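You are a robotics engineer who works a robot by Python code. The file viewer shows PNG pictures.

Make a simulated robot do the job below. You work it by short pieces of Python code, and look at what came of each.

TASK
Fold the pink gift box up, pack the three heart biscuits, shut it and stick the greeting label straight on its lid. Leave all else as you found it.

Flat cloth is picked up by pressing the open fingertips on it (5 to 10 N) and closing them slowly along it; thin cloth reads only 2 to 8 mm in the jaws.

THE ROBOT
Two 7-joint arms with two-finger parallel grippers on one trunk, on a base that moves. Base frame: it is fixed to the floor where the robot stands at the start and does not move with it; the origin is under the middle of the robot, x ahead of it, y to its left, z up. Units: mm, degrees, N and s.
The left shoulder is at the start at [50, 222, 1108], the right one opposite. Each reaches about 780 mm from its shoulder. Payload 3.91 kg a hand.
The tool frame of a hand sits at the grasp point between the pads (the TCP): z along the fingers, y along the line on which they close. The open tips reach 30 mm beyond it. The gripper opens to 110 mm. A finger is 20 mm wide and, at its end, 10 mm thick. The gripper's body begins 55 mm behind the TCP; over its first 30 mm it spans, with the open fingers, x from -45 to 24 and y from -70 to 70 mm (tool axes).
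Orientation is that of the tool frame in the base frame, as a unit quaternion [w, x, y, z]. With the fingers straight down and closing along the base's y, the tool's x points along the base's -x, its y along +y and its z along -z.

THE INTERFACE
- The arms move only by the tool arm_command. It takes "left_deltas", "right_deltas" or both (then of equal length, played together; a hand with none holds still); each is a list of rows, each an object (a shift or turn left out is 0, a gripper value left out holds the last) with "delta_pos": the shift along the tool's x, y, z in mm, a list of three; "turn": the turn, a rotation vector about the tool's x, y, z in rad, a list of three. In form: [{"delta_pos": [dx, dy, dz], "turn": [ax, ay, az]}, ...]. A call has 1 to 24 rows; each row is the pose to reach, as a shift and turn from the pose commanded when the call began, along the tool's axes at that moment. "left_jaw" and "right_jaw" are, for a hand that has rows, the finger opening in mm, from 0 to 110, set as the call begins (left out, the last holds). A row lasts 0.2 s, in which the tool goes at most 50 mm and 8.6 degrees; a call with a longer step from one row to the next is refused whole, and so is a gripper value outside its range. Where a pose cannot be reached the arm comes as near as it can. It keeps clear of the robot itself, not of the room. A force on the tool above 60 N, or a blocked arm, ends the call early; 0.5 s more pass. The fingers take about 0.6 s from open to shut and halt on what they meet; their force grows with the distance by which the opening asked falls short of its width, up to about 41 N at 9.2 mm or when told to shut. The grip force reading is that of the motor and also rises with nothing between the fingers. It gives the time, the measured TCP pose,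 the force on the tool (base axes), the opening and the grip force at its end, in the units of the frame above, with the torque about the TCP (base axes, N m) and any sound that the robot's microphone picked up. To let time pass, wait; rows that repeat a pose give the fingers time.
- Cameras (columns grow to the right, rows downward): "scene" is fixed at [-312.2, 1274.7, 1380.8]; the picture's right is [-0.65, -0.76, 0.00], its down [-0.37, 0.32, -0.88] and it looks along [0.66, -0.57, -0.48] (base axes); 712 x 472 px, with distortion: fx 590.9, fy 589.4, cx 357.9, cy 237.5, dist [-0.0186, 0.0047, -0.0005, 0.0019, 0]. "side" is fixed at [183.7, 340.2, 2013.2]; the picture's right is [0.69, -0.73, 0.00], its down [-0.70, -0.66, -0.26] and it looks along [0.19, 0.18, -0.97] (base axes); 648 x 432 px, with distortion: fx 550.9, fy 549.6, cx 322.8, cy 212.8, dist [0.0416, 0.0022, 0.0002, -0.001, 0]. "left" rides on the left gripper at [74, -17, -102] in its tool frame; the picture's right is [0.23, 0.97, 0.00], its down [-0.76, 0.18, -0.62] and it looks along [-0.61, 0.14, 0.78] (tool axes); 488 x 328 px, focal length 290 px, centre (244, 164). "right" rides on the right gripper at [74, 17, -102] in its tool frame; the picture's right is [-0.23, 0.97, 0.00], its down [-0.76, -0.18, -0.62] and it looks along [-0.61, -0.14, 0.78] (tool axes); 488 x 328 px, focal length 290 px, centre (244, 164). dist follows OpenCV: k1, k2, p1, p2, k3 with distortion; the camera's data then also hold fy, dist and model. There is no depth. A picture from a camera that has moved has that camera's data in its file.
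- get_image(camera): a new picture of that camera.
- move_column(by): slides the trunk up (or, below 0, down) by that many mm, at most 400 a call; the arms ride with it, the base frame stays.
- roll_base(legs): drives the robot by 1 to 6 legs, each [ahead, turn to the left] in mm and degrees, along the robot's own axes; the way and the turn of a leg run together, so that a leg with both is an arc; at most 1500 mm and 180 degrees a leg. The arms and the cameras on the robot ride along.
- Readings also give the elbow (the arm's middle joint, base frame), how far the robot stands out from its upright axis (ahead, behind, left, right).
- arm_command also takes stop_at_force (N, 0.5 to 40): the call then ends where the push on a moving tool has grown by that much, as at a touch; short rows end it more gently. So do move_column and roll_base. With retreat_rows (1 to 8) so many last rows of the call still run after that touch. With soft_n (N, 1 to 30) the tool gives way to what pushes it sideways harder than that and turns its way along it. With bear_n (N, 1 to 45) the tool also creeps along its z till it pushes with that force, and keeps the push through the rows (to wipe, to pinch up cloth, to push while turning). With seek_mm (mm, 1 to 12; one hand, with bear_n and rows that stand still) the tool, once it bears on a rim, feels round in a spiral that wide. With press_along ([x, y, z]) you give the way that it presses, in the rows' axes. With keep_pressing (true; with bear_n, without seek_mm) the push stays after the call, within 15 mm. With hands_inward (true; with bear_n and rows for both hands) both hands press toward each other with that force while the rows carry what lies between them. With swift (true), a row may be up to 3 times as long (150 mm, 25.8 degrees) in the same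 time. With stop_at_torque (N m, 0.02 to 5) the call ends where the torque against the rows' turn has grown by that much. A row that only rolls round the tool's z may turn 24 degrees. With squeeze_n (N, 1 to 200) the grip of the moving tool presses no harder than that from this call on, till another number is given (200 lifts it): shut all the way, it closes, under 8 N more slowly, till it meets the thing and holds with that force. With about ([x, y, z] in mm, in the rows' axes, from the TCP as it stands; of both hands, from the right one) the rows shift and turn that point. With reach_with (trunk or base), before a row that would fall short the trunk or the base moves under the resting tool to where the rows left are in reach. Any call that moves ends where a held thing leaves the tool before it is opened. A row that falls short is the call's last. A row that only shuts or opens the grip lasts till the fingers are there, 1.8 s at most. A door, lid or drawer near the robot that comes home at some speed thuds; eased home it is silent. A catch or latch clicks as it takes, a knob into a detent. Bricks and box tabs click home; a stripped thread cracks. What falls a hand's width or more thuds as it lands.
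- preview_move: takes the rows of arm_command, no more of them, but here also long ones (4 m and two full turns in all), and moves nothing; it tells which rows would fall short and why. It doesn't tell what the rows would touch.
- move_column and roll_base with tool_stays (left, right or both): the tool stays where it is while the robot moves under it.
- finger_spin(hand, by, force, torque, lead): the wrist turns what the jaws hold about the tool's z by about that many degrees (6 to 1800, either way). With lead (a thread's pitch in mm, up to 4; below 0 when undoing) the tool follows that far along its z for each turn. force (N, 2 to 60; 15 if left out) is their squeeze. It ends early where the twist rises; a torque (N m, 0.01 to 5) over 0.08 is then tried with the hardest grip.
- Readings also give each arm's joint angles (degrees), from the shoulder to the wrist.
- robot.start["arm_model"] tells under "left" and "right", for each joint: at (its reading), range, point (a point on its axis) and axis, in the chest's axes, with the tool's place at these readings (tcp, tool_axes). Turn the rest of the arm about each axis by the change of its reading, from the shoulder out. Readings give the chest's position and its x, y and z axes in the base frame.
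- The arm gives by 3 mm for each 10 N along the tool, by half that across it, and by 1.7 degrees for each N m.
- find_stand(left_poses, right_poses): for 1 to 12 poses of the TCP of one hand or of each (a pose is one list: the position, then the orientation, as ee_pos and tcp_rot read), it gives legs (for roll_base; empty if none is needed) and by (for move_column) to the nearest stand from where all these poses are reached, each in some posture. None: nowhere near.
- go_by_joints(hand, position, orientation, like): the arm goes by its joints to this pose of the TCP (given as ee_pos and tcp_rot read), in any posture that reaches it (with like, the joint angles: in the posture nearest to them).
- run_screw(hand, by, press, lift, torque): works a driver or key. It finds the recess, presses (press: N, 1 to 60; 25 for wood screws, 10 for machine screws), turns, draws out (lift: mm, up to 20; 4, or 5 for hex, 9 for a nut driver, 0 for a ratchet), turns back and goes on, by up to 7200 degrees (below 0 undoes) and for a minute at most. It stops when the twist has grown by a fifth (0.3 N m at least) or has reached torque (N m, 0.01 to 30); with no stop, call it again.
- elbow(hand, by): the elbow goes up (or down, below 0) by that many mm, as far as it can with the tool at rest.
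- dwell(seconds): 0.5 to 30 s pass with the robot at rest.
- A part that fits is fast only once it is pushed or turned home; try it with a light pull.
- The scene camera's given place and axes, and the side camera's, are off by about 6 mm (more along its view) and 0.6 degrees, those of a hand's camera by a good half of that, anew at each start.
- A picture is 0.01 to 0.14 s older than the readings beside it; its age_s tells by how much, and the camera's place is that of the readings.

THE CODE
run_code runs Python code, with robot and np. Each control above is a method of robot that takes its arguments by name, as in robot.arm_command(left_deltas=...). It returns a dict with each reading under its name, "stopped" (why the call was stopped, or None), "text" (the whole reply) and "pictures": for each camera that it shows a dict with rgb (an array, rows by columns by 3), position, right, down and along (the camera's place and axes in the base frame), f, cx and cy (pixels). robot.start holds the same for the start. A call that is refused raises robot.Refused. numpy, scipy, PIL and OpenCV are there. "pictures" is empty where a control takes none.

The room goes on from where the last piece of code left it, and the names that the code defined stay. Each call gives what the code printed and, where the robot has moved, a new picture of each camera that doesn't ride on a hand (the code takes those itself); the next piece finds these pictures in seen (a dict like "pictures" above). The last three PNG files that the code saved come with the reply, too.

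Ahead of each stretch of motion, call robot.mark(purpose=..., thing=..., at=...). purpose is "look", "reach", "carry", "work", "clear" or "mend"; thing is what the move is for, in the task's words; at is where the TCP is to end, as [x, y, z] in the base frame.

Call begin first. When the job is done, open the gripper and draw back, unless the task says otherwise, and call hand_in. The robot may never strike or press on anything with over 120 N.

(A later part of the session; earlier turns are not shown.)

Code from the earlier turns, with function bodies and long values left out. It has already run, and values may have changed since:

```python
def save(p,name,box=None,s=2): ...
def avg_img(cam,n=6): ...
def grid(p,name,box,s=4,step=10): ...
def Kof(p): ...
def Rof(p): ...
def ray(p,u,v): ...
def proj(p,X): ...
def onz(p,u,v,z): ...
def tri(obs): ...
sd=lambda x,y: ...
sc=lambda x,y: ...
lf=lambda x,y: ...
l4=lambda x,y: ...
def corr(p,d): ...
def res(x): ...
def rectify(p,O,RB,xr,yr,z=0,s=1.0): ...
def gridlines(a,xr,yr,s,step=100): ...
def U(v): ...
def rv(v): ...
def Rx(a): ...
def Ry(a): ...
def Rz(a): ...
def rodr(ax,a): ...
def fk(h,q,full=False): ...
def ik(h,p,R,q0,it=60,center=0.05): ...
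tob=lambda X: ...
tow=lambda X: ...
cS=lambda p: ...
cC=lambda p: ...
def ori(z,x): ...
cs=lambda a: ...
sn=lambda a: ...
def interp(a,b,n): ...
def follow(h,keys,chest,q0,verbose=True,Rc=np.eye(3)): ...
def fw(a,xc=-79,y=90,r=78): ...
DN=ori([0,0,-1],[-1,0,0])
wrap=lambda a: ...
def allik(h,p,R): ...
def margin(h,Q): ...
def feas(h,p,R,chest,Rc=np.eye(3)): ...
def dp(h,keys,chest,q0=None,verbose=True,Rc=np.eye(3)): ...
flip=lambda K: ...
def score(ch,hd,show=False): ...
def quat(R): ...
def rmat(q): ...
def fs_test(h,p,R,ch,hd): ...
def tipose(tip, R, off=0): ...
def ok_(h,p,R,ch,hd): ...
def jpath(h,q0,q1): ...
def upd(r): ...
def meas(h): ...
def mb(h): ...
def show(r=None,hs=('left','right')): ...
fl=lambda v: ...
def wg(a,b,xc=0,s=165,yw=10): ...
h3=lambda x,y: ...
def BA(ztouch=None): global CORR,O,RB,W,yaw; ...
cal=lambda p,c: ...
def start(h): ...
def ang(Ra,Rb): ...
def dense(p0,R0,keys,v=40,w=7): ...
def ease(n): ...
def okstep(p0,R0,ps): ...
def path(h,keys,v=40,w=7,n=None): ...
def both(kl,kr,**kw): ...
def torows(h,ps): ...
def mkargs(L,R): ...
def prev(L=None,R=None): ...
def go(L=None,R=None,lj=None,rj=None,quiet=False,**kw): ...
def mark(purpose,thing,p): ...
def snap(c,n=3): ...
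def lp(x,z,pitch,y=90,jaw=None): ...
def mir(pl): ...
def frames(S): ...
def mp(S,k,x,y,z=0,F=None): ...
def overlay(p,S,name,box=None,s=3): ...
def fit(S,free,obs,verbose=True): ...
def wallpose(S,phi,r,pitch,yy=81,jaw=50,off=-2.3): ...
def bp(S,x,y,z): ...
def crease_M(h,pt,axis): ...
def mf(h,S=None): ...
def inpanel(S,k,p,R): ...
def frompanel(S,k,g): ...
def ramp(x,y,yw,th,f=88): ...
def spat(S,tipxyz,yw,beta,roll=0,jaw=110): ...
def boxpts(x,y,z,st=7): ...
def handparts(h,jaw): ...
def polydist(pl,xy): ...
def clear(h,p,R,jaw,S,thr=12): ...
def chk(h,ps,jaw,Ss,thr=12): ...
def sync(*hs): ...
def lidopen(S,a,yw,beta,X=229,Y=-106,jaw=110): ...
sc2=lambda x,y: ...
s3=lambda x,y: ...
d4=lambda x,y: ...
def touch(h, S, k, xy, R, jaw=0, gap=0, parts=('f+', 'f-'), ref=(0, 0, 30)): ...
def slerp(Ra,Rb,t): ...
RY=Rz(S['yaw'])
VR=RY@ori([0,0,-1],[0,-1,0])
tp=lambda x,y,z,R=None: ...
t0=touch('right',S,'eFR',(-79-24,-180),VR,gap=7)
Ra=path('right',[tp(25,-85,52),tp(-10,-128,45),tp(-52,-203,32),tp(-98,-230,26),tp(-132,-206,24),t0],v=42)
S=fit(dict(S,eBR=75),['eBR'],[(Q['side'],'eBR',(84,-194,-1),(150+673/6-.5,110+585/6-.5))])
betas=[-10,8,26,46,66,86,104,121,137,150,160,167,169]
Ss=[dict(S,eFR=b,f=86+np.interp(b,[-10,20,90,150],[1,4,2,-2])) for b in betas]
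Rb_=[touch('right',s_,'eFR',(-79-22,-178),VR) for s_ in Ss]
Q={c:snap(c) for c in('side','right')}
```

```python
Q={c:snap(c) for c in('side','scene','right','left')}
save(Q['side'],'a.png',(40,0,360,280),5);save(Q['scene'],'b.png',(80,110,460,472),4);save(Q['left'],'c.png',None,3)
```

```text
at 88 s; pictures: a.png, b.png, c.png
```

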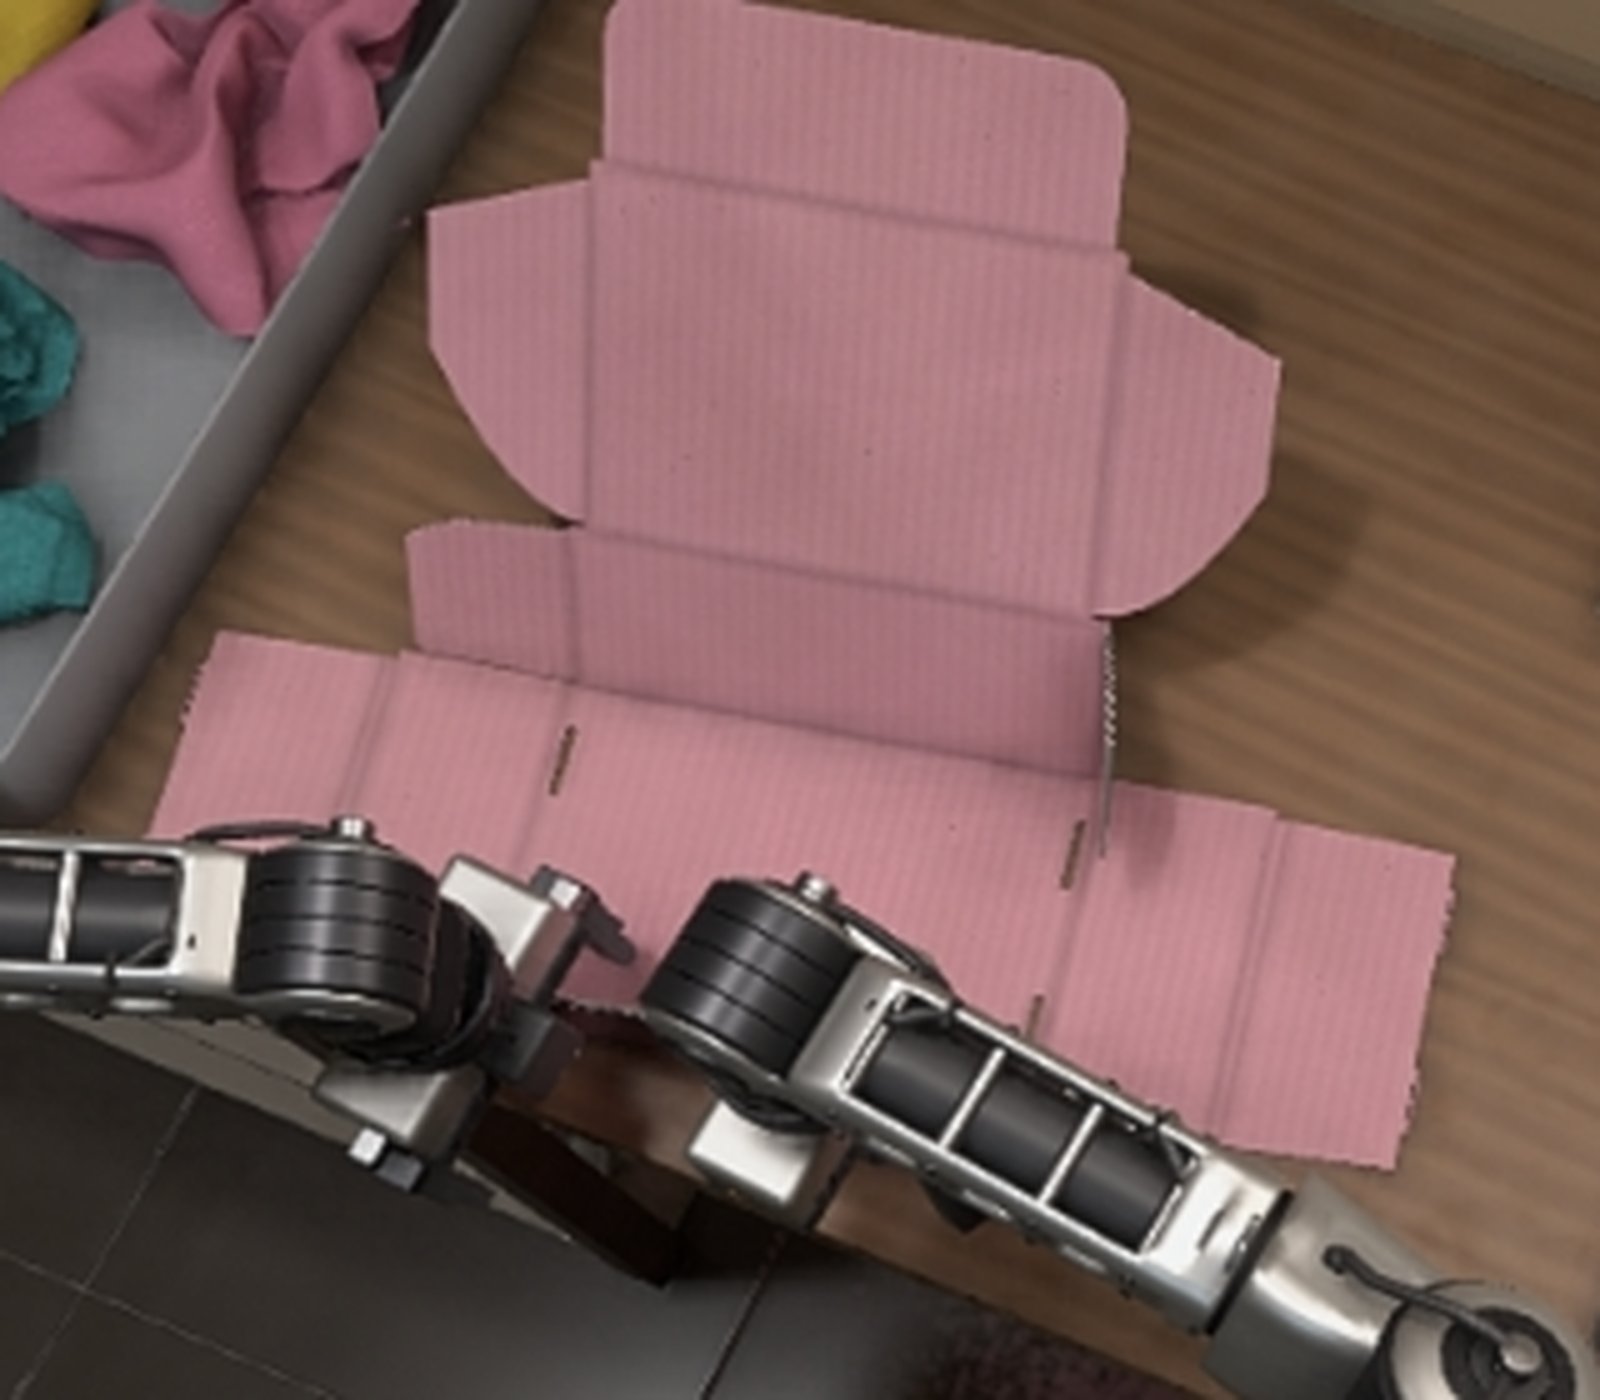

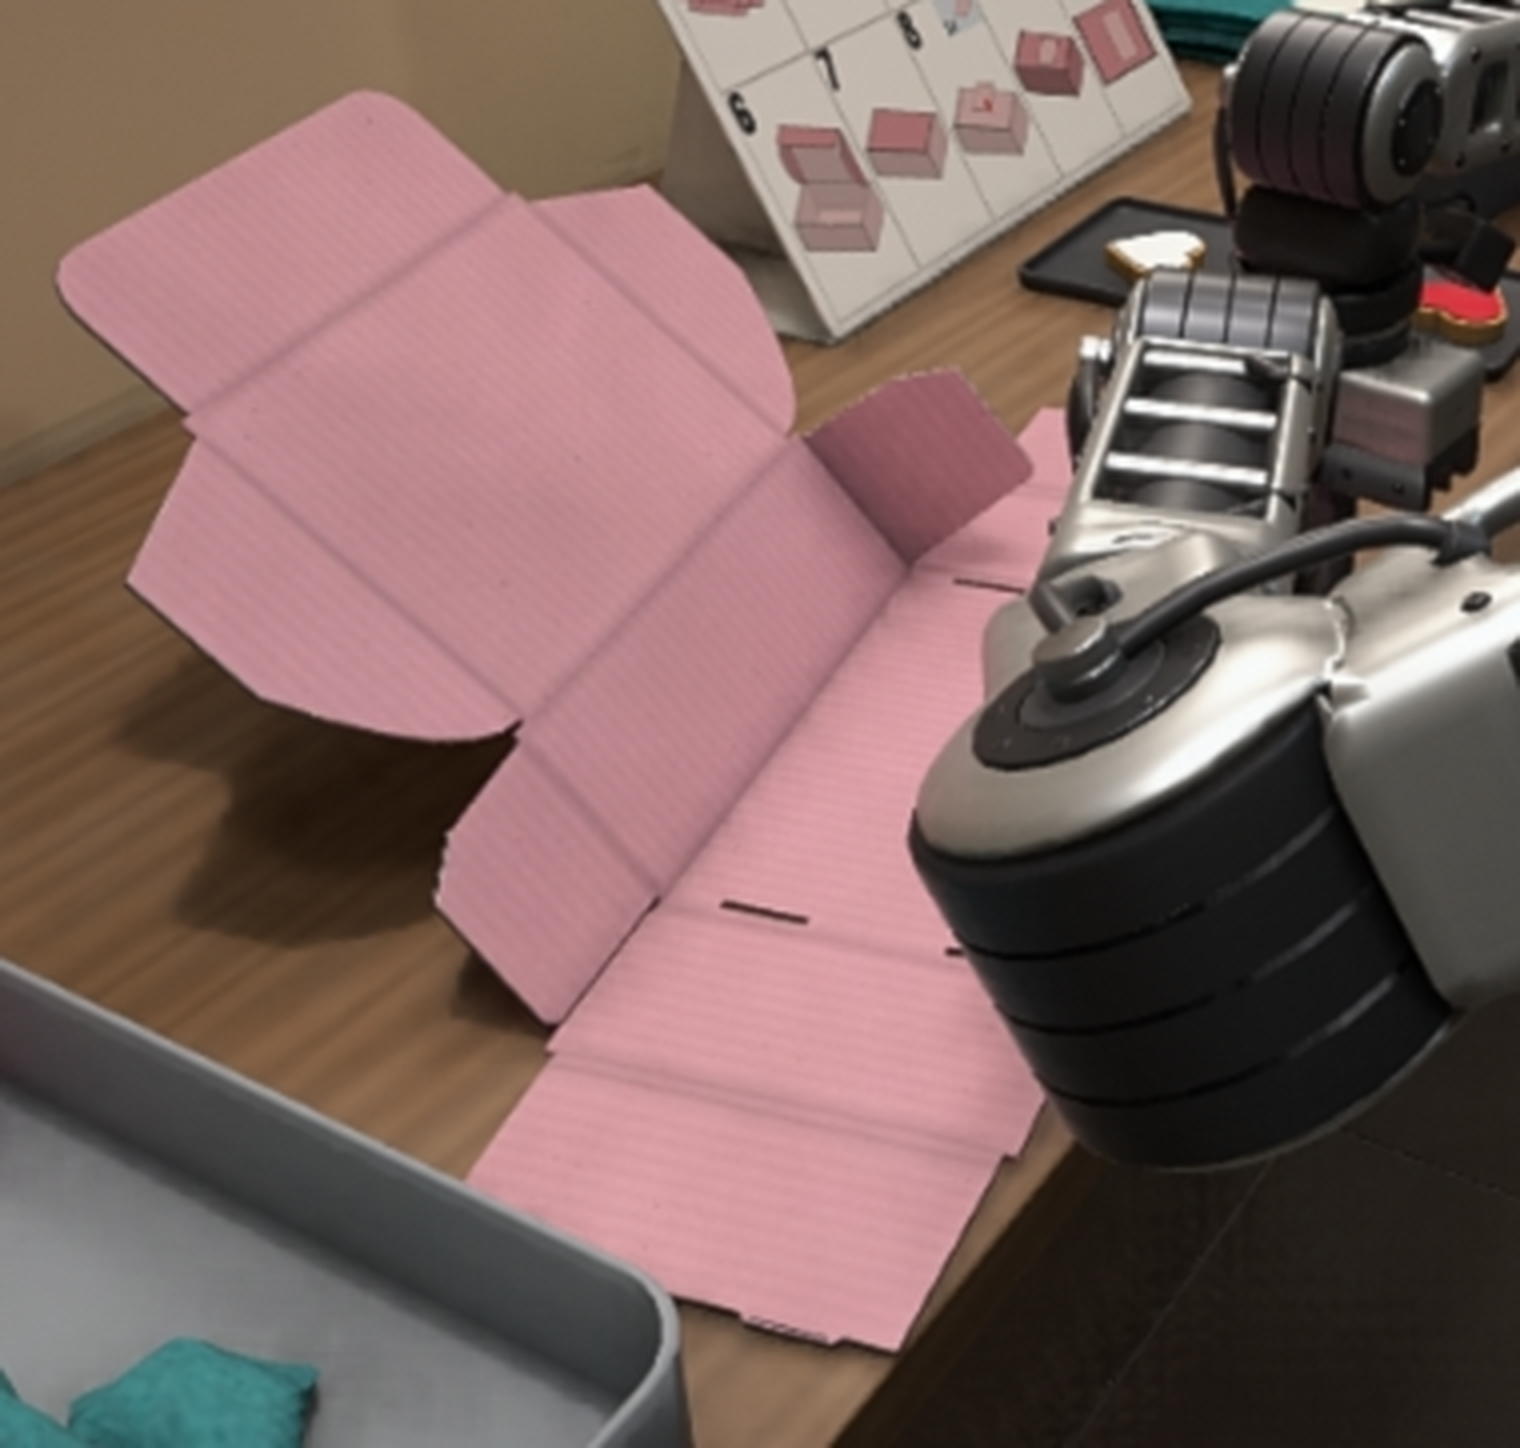

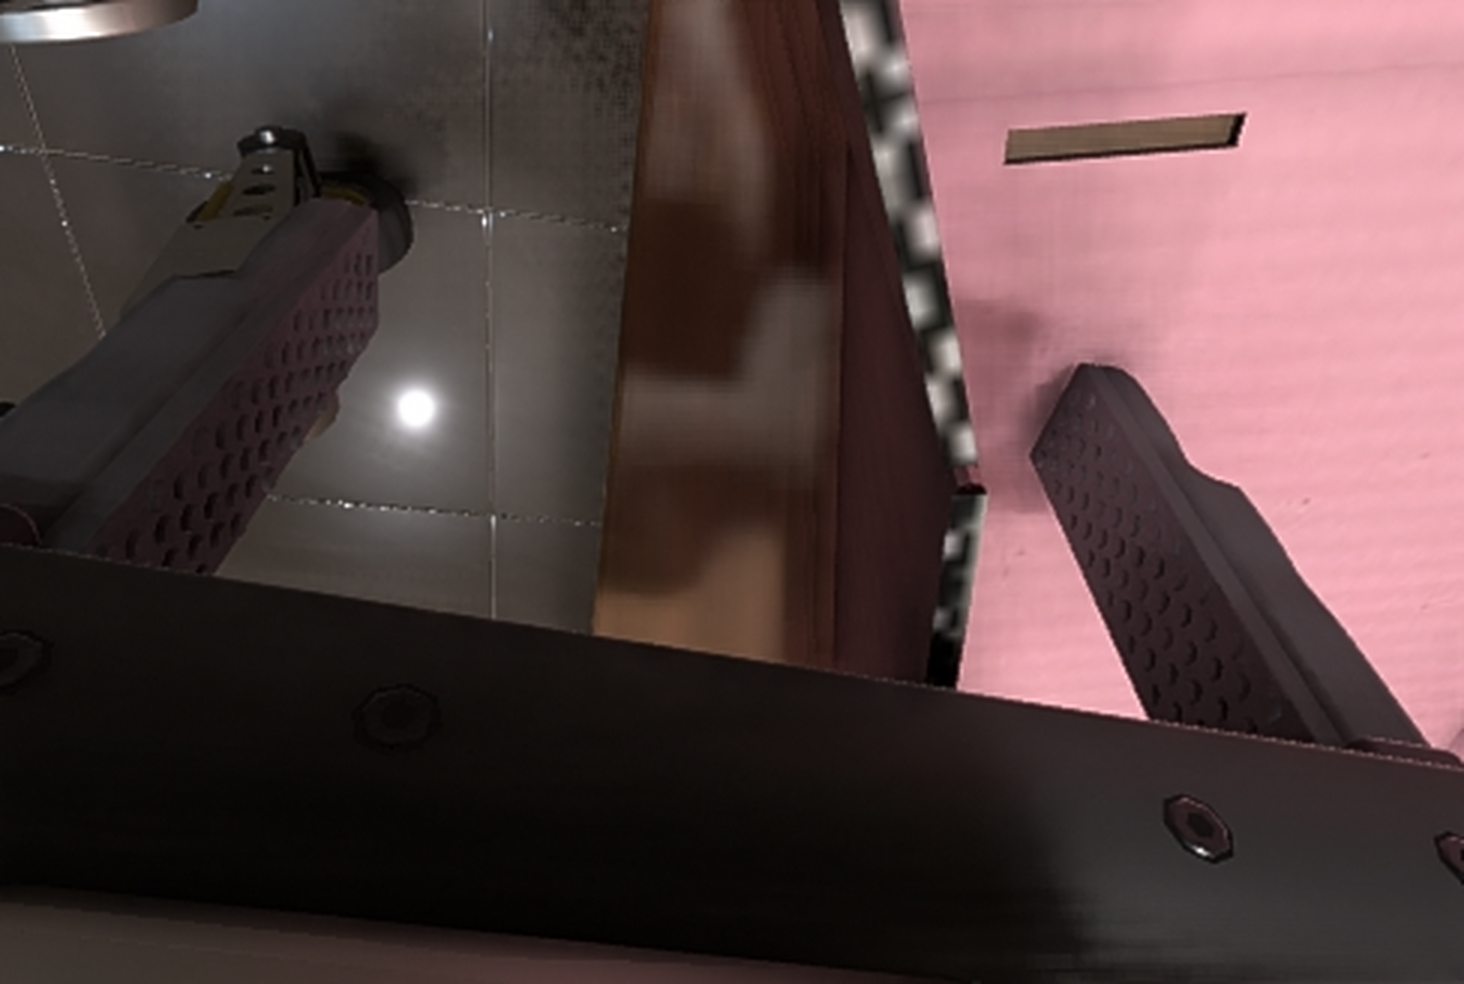

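```python
A_,B_=Q['side'],Q['scene'];a5=lambda x,y:(40+x/5-.5,y/5-.5);b4=lambda x,y:(80+x/4-.5,110+y/4-.5)
obs=[(A_,'wR',(280.5,-181.5),a5(1281,361)),(A_,'wL',(280.5,181.5),a5(427,212)),(A_,'iR',(-73,-284.5),a5(1393,1169)),(A_,'iR',(73,-284.5),a5(1455,857)),(A_,'iL',(73,284.5),a5(218,631)),(A_,'base',(41.8,117),a5(562,761)),(A_,'base',(41.8,-117),a5(1072,855)),
(A_,'lid',(312,112),a5(594,160)),(A_,'eBL',(139,195),a5(405,537)),
(B_,'iL',(-73,284.5),b4(899,1351)),(B_,'wL',(280.5,181.5),b4(127,580)),(B_,'base',(41.8,117),b4(765,912)),(B_,'lid',(312,112),b4(186,419)),(B_,'lid',(312,-112),b4(511,194)),(B_,'eBL',(139,195),b4(437,896)),(B_,'eBR',(139,-195),b4(960,370)),(B_,'eBR',(84,-194),b4(1033,468)),
(Q['left'],'base',(-41.8,117),h3(1124,139)),(Q['left'],'f',(-157,121,-1),h3(970,492)),(Q['right'],'f',(-157,-121,-1),h3(258,328)),(Q['right'],'eFR',(-152,-160,-1),h3(40,95))]
S=fit(dict(S,x=-20,y=15,yaw=15,f=95,eFR=0),['x','y','yaw','b','lid','f','eFR','eBR'],obs)
print(inpanel(S,'base',*mb('left'))[0],inpanel(S,'base',*mb('right'))[0])
overlay(Q['right'],S,'a.png',None,3);overlay(Q['left'],S,'b.png',None,3);0
```

```text
{'x': -15.4, 'y': 32.3, 'yaw': 12.8, 'b': 50.6, 'lid': -11.0, 'f': 85.8, 'eFR': -20.0, 'eBR': 75.1} res [ 0.7  0.9  0.5  0.3  0.8  0.6  0.6  0.4  0.5  1.1  0.2  0.3  0.4  1.1  1.4  0.7  0.8  2.7  9.7  4.3 71.5]
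[-98.1  88.7  26.2] [-108.4  -68.7   56.1]
at 88 s; pictures: a.png, b.png
```

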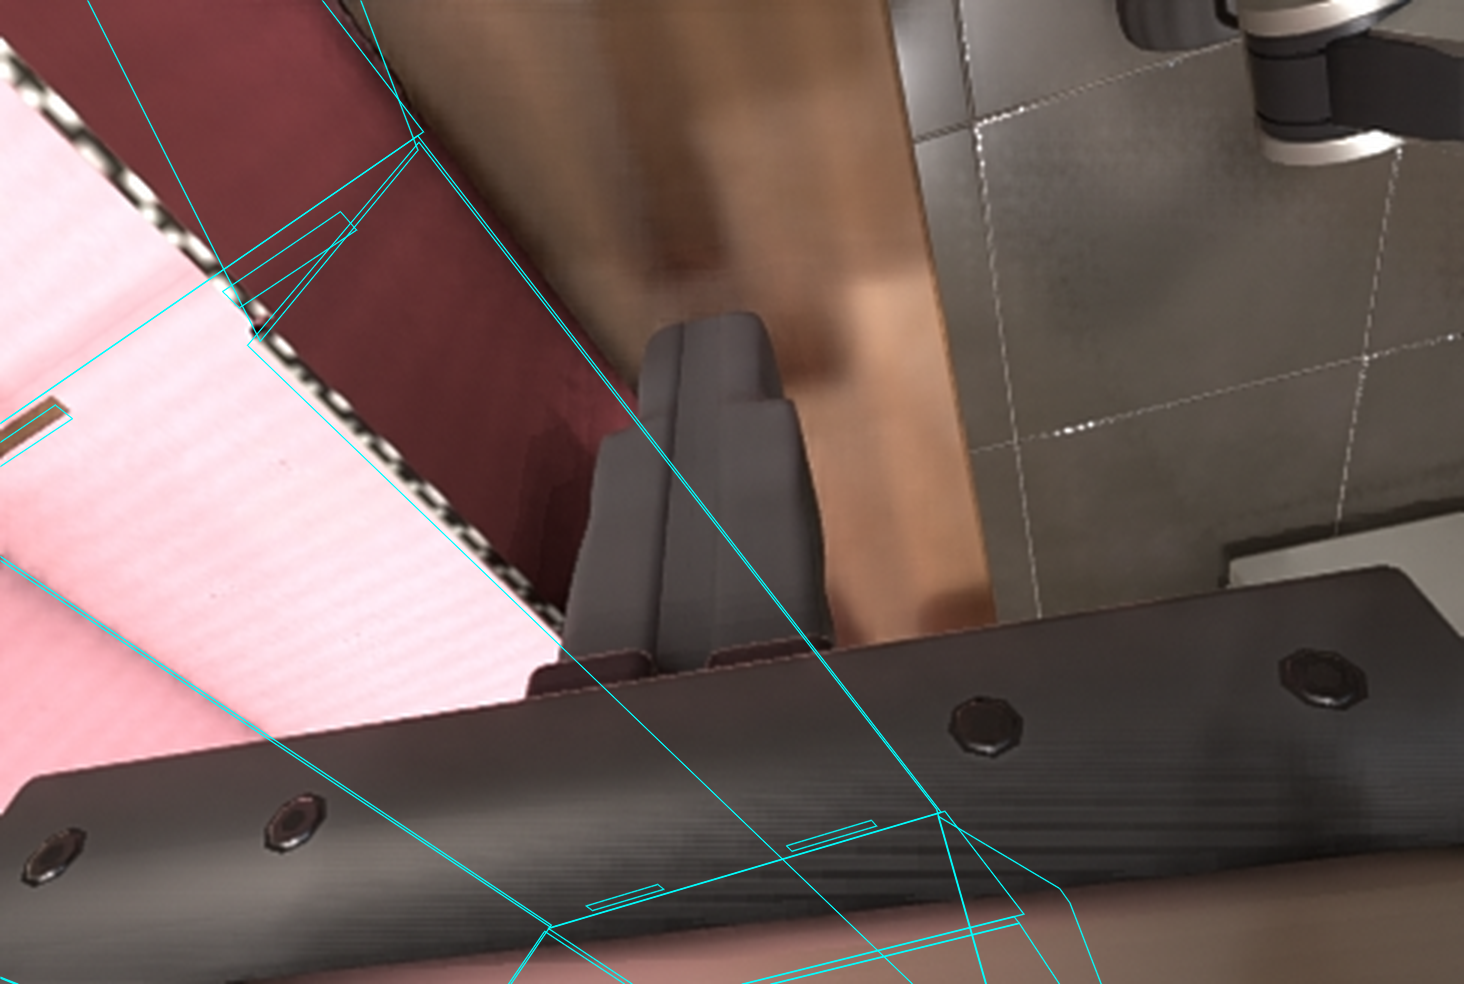

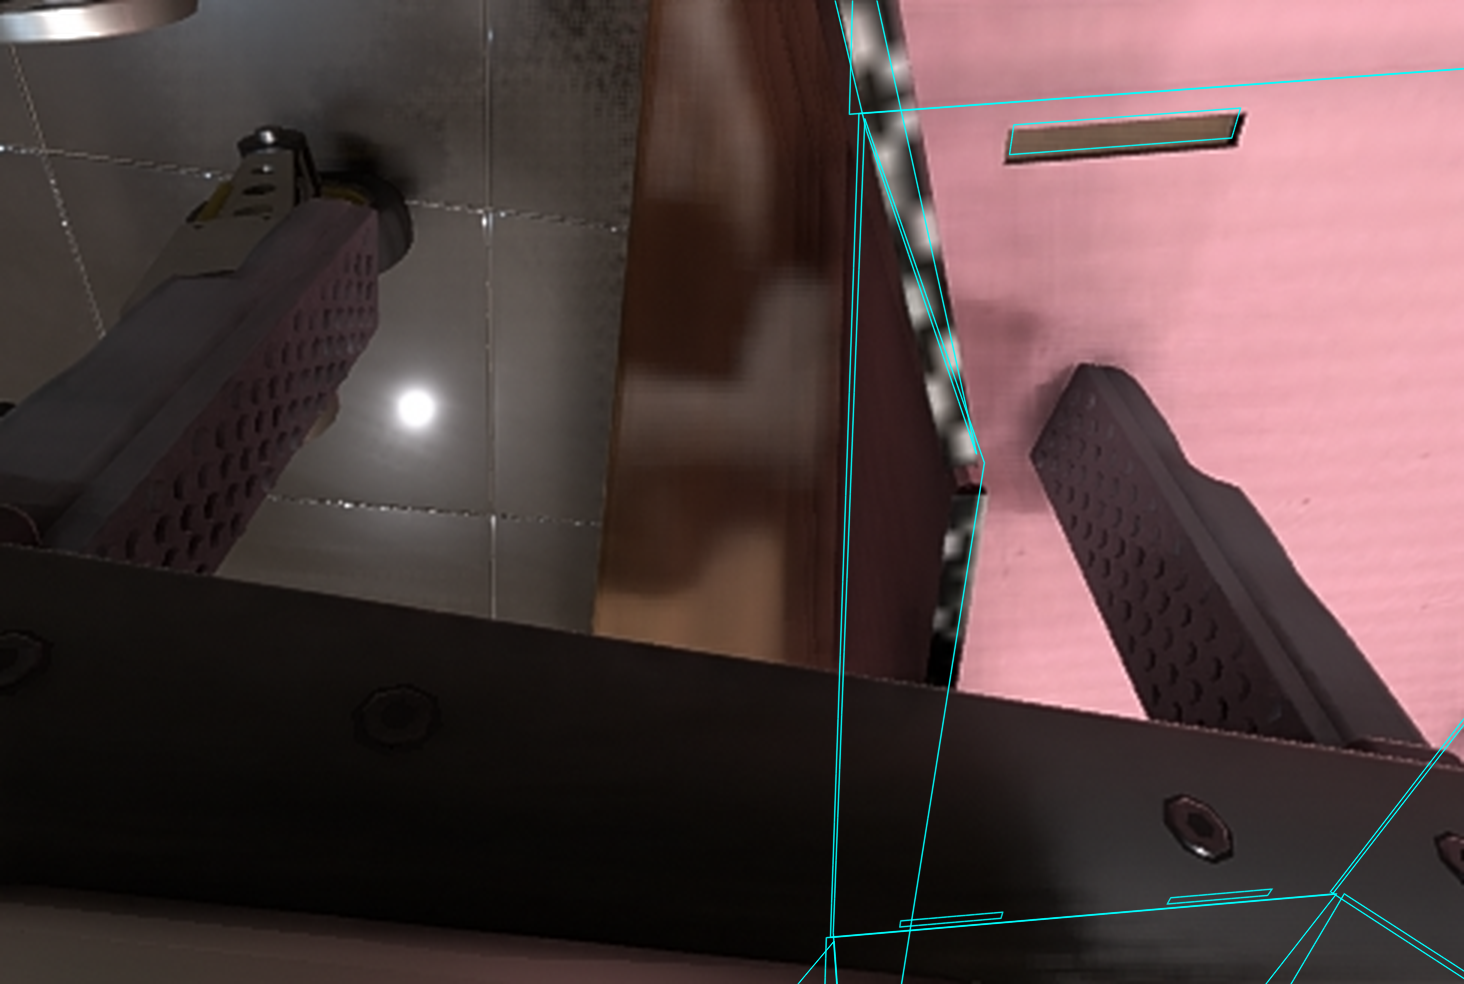

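```python
Qr=snap('right',8)
im=Qr['rgb'].astype(float);im=(255*(im/255)**0.6).astype(np.uint8)
save(im,'a.png',(70,0,170,70),14)
for e in (0,):
    S['eFR']=e;overlay(Qr,S,'b.png',(0,0,240,220),6)
```

```text
at 88 s; pictures: a.png, b.png
```

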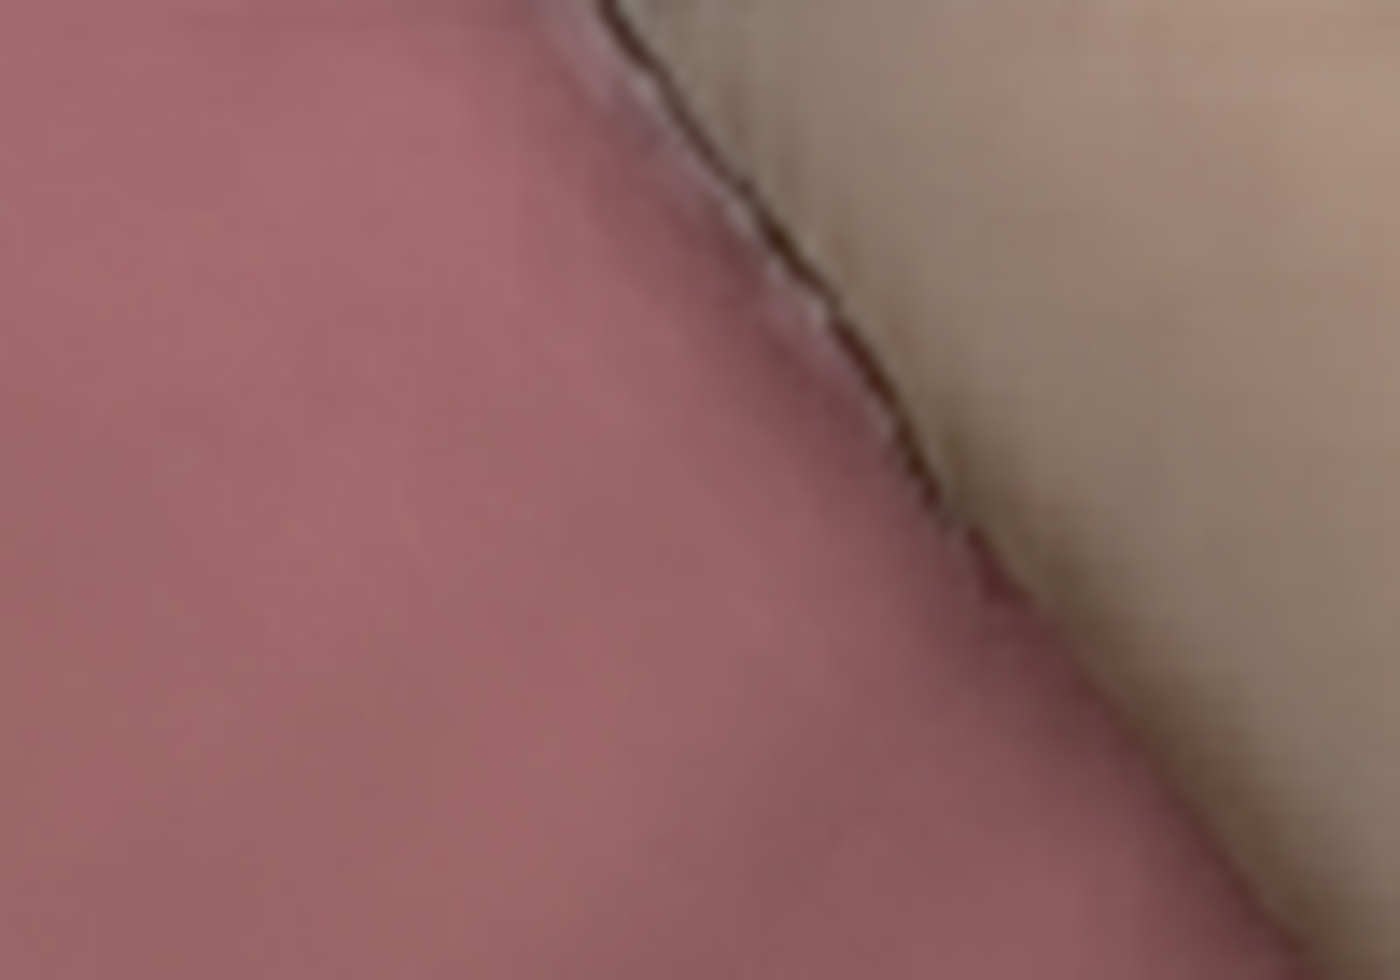

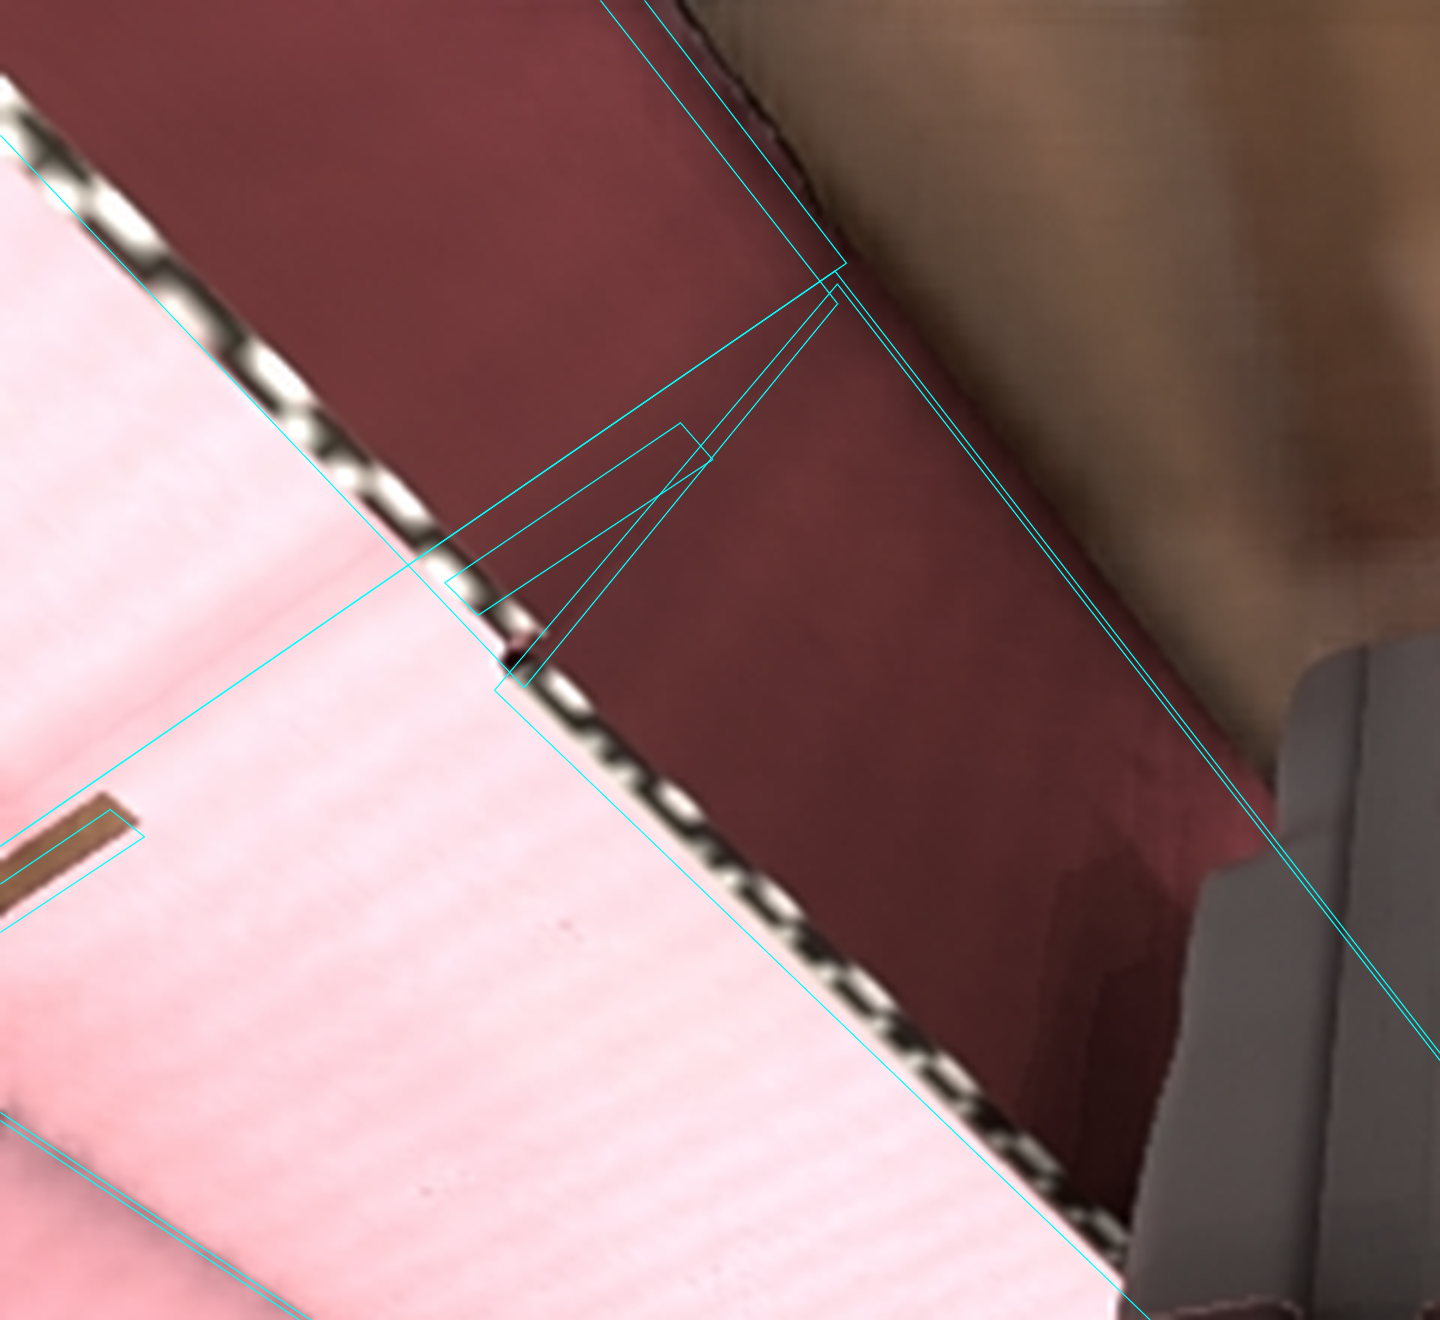

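```python
S.update(eFR=3,f=85)
RY=Rz(S['yaw'])
def earR(S,sg,b,front=True,tilt=None):
    # near-vertical hand, camera toward the robot, leaning away from the ear's outer face
    n=np.array([-cs(b)*(1 if front else -1),sg*sn(b),0.])
    tl=np.interp(b,[0,45,90,135,170],[5,15,18,12,3]) if tilt is None else tilt
    return Rz(S['yaw'])@rv(np.radians(tl)*np.cross([0,0,1],n))@DN
betas=[5,14,26,40,56];betas2=[74,94,114,132,147,158,166,169]
def earrows(h,S,k,bs,sg):
    Ss=[dict(S,**{k:b},f=S['f']+np.interp(b,[0,20,90,150],[0,1,-2,-3])) for b in bs]
    return Ss,[touch(h,s_,k,(-79-np.interp(b,[0,90,170],[7,11,11]),178*sg),earR(S,sg,b)) for b,s_ in zip(bs,Ss)]
Ss1,E1=earrows('right',S,'eFR',betas,-1);Ss2,E2=earrows('right',S,'eFR',betas2,-1)
t0=touch('right',S,'eFR',(-79-8,-178),earR(S,-1,3),gap=6)
sync('right');p,R_=start('right')
Ra=path('right',[(bp(S,-116,-120,52),slerp(R_,t0[1],0.55)),t0],v=30,w=7.5)
chk('right',Ra,0,S,5)
for s_,(pp,RR) in zip(Ss1+Ss2,E1+E2):
    print(s_['eFR'],RY.T@(pp+30*RR[:,2]-bp(S,0,0,0)),[c for c in clear('right',pp,RR,0,s_,6) if c[1]!='eFR' or c[0][0]!='f'])
print(okstep(*Ra[-1],E1+E2));prev(R=Ra+E1+E2)
```

```text
5 [ -86.3 -178.8    5.6] []
14 [ -78.3 -179.4    6.7] []
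26 [ -67.  -178.4    8.1] []
40 [ -53.9 -174.     9.9] []
56 [ -40.1 -164.5   12.3] []
74 [ -28.3 -148.4   15. ] []
94 [ -22.2 -127.1   17.1] []
114 [ -22.4 -108.8   17.4] []
132 [-28.2 -91.9  17. ] []
147 [-37.3 -79.2  15.9] []
158 [-46.5 -71.3  14.7] []
166 [-54.3 -66.8  13.6] []
169 [-57.4 -65.5  13.1] []
True
PREVIEW 0 24 every row is in reach
at 88 s; pictures: scene, side
```

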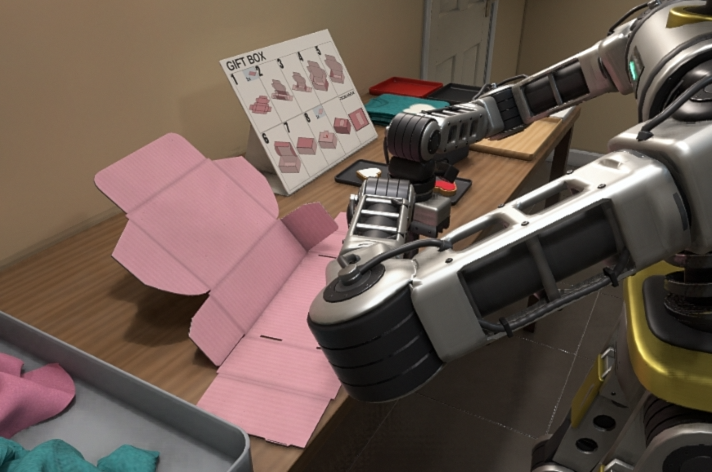

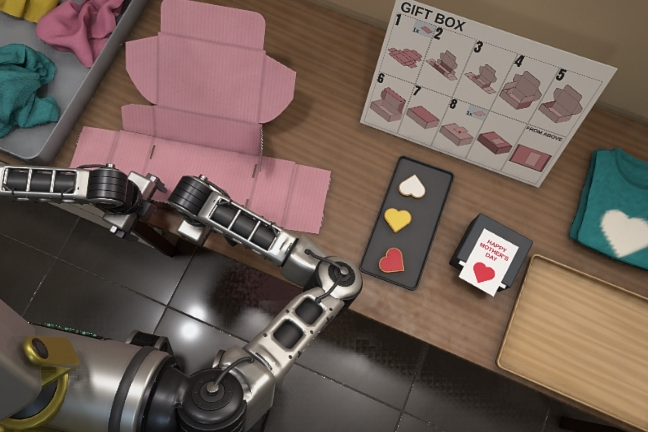

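```python
mark('mend','pink gift box ears',E1[-1][0])
r=go(R=Ra)
r=go(R=[(p+[0,0,1.2],R_) for p,R_ in E1],stop_at_force=4)
Q={c:snap(c) for c in('side','right')}
overlay(Q['right'],Ss1[-1],'a.png',None,2);0
```

```text
> right joints allow a turn about the tool's z of: [150.0, -240.0]
t=91.2 left: tcp [-130.8   96.9   26.2] z [0.06, 0.01, -1.0] x [0.06, 1.0, 0.01] F [ 2.1  9.1 24.3] T [0.09, -1.47, 0.56] jaw 110.1 0.1 q [62, 32, -90, 110, 60, -84, -26]
t=91.2 right: tcp [ -70.5 -162.2   33.8] z [0.1, 0.03, -1.0] x [-0.97, -0.22, -0.1] F [-0.2  0.4 -0.5] T [0.02, -0.02, -0.01] jaw 0.0 32.0 q [37, 43, -57, 115, 50, -94, 56]
  > right joints allow a turn about the tool's z of: [170.0, -230.0]
t=93.8 left: tcp [-130.8   96.8   26.2] z [0.06, 0.01, -1.0] x [0.06, 1.0, 0.01] F [ 2.7  9.4 24.1] T [0.09, -1.47, 0.6] jaw 110.1 0.2 q [62, 32, -90, 110, 60, -84, -26]
t=93.8 right: tcp [ -22.3 -144.4   43.2] z [0.1, 0.26, -0.96] x [-0.97, -0.2, -0.16] F [-0.8 -0.7 -0.7] T [-0.05, 0.02, 0.01] jaw 0.0 32.1 q [37, 43, -51, 106, 58, -81, 46]
at 94 s; pictures: scene, side, a.png
```

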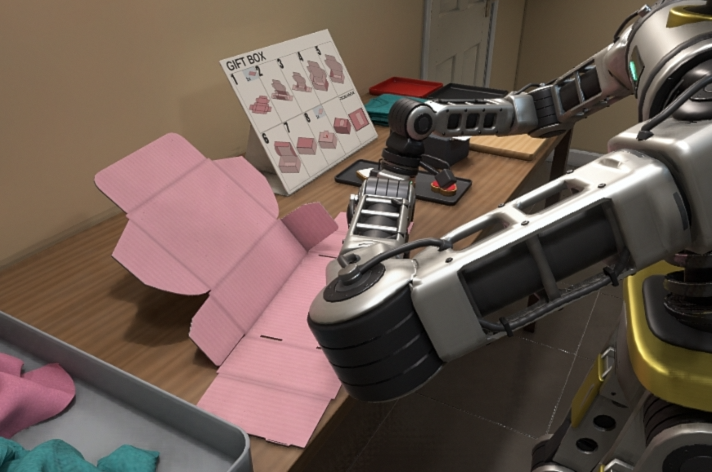

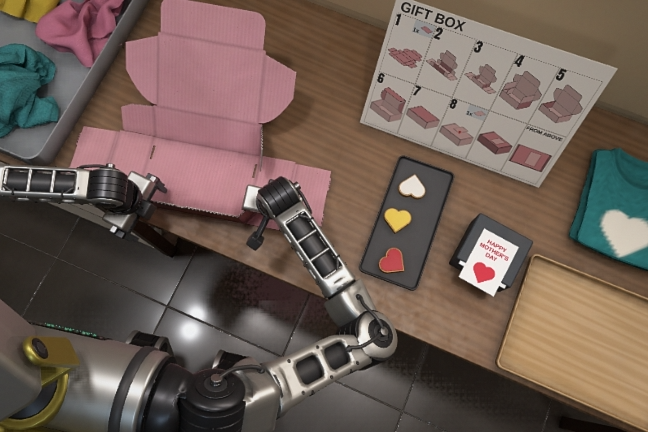

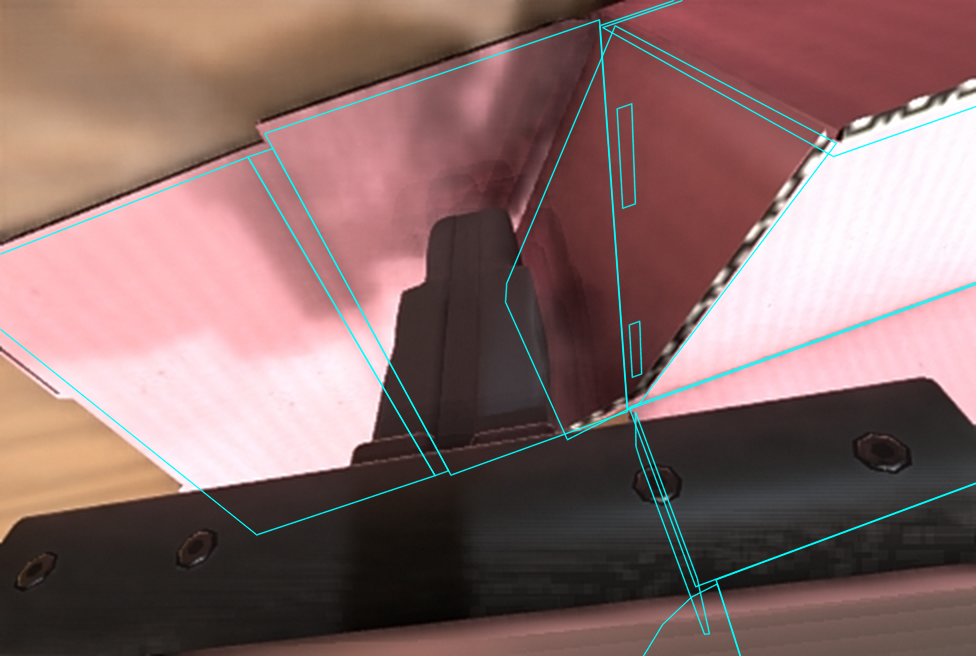

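```python
mark('work','pink gift box ears',E2[-1][0])
r=go(R=E2)
Qe=snap('right');overlay(Qe,Ss2[-1],'a.png',None,2)
RH=RY@Rx(12)@DN
tp2=lambda x,y,z,R:(bp(S,x,y,z)-30*R[:,2],R)
Rp=path('right',[tp2(-30,-60,16,slerp(E2[-1][1],RH,0.4)),tp2(2,-68,14,slerp(E2[-1][1],RH,0.8)),tp2(15,-86,6,RH)],v=28)
chk('right',Rp[-1:],0,dict(S,eFR=85),10)
mark('reach','pink gift box',Rp[-1][0])
r=go(R=Rp,quiet=True)
r=go(R=[Rp[-1]]*3,bear_n=22,keep_pressing=True)
S['eFR']=84
Q={c:snap(c) for c in('side','right','scene')}
overlay(Q['right'],S,'b.png',None,2);overlay(Q['side'],S,'c.png',(40,0,360,280),4);0
```

```text
> right joints allow a turn about the tool's z of: [120.0, -240.0]
t=95.9 left: tcp [-130.8   96.7   26.2] z [0.06, 0.0, -1.0] x [0.06, 1.0, 0.01] F [ 2.1  8.4 24.2] T [0.07, -1.5, 0.57] jaw 110.1 0.6 q [62, 32, -90, 110, 60, -84, -26]
t=95.9 right: tcp [-55.6 -41.8  43.5] z [-0.06, -0.0, -1.0] x [-0.97, -0.22, 0.05] F [-0.5 -0.1  0.4] T [-0.03, 0.0, 0.01] jaw 0.0 31.9 q [50, 20, -64, 93, 55, -101, 59]
right 0 [('f+', 'table', 8), ('f+', 'base', 6), ('f-', 'table', 6), ('f-', 'base', 4), ('body', 'eBR', -1)]
  > right joints allow a turn about the tool's z of: [170.0, -220.0]
  > right joints allow a turn about the tool's z of: [170.0, -220.0]
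t=98.3 left: tcp [-131.    96.5   26. ] z [0.06, 0.0, -1.0] x [0.06, 1.0, 0.01] F [ 4.7  8.5 23.9] T [0.04, -1.54, 0.55] jaw 110.1 0.3 q [62, 32, -90, 110, 60, -83, -26]
t=98.3 right: tcp [ 18.6 -52.7  30.5] z [-0.04, 0.2, -0.98] x [-0.98, -0.22, -0.0] F [-2.6 -6.8 18.7] T [-0.22, 0.09, 0.02] jaw 0.0 32.2 q [50, 22, -58, 78, 60, -87, 42]
at 98 s; pictures: scene, side, a.png, b.png, c.png
```

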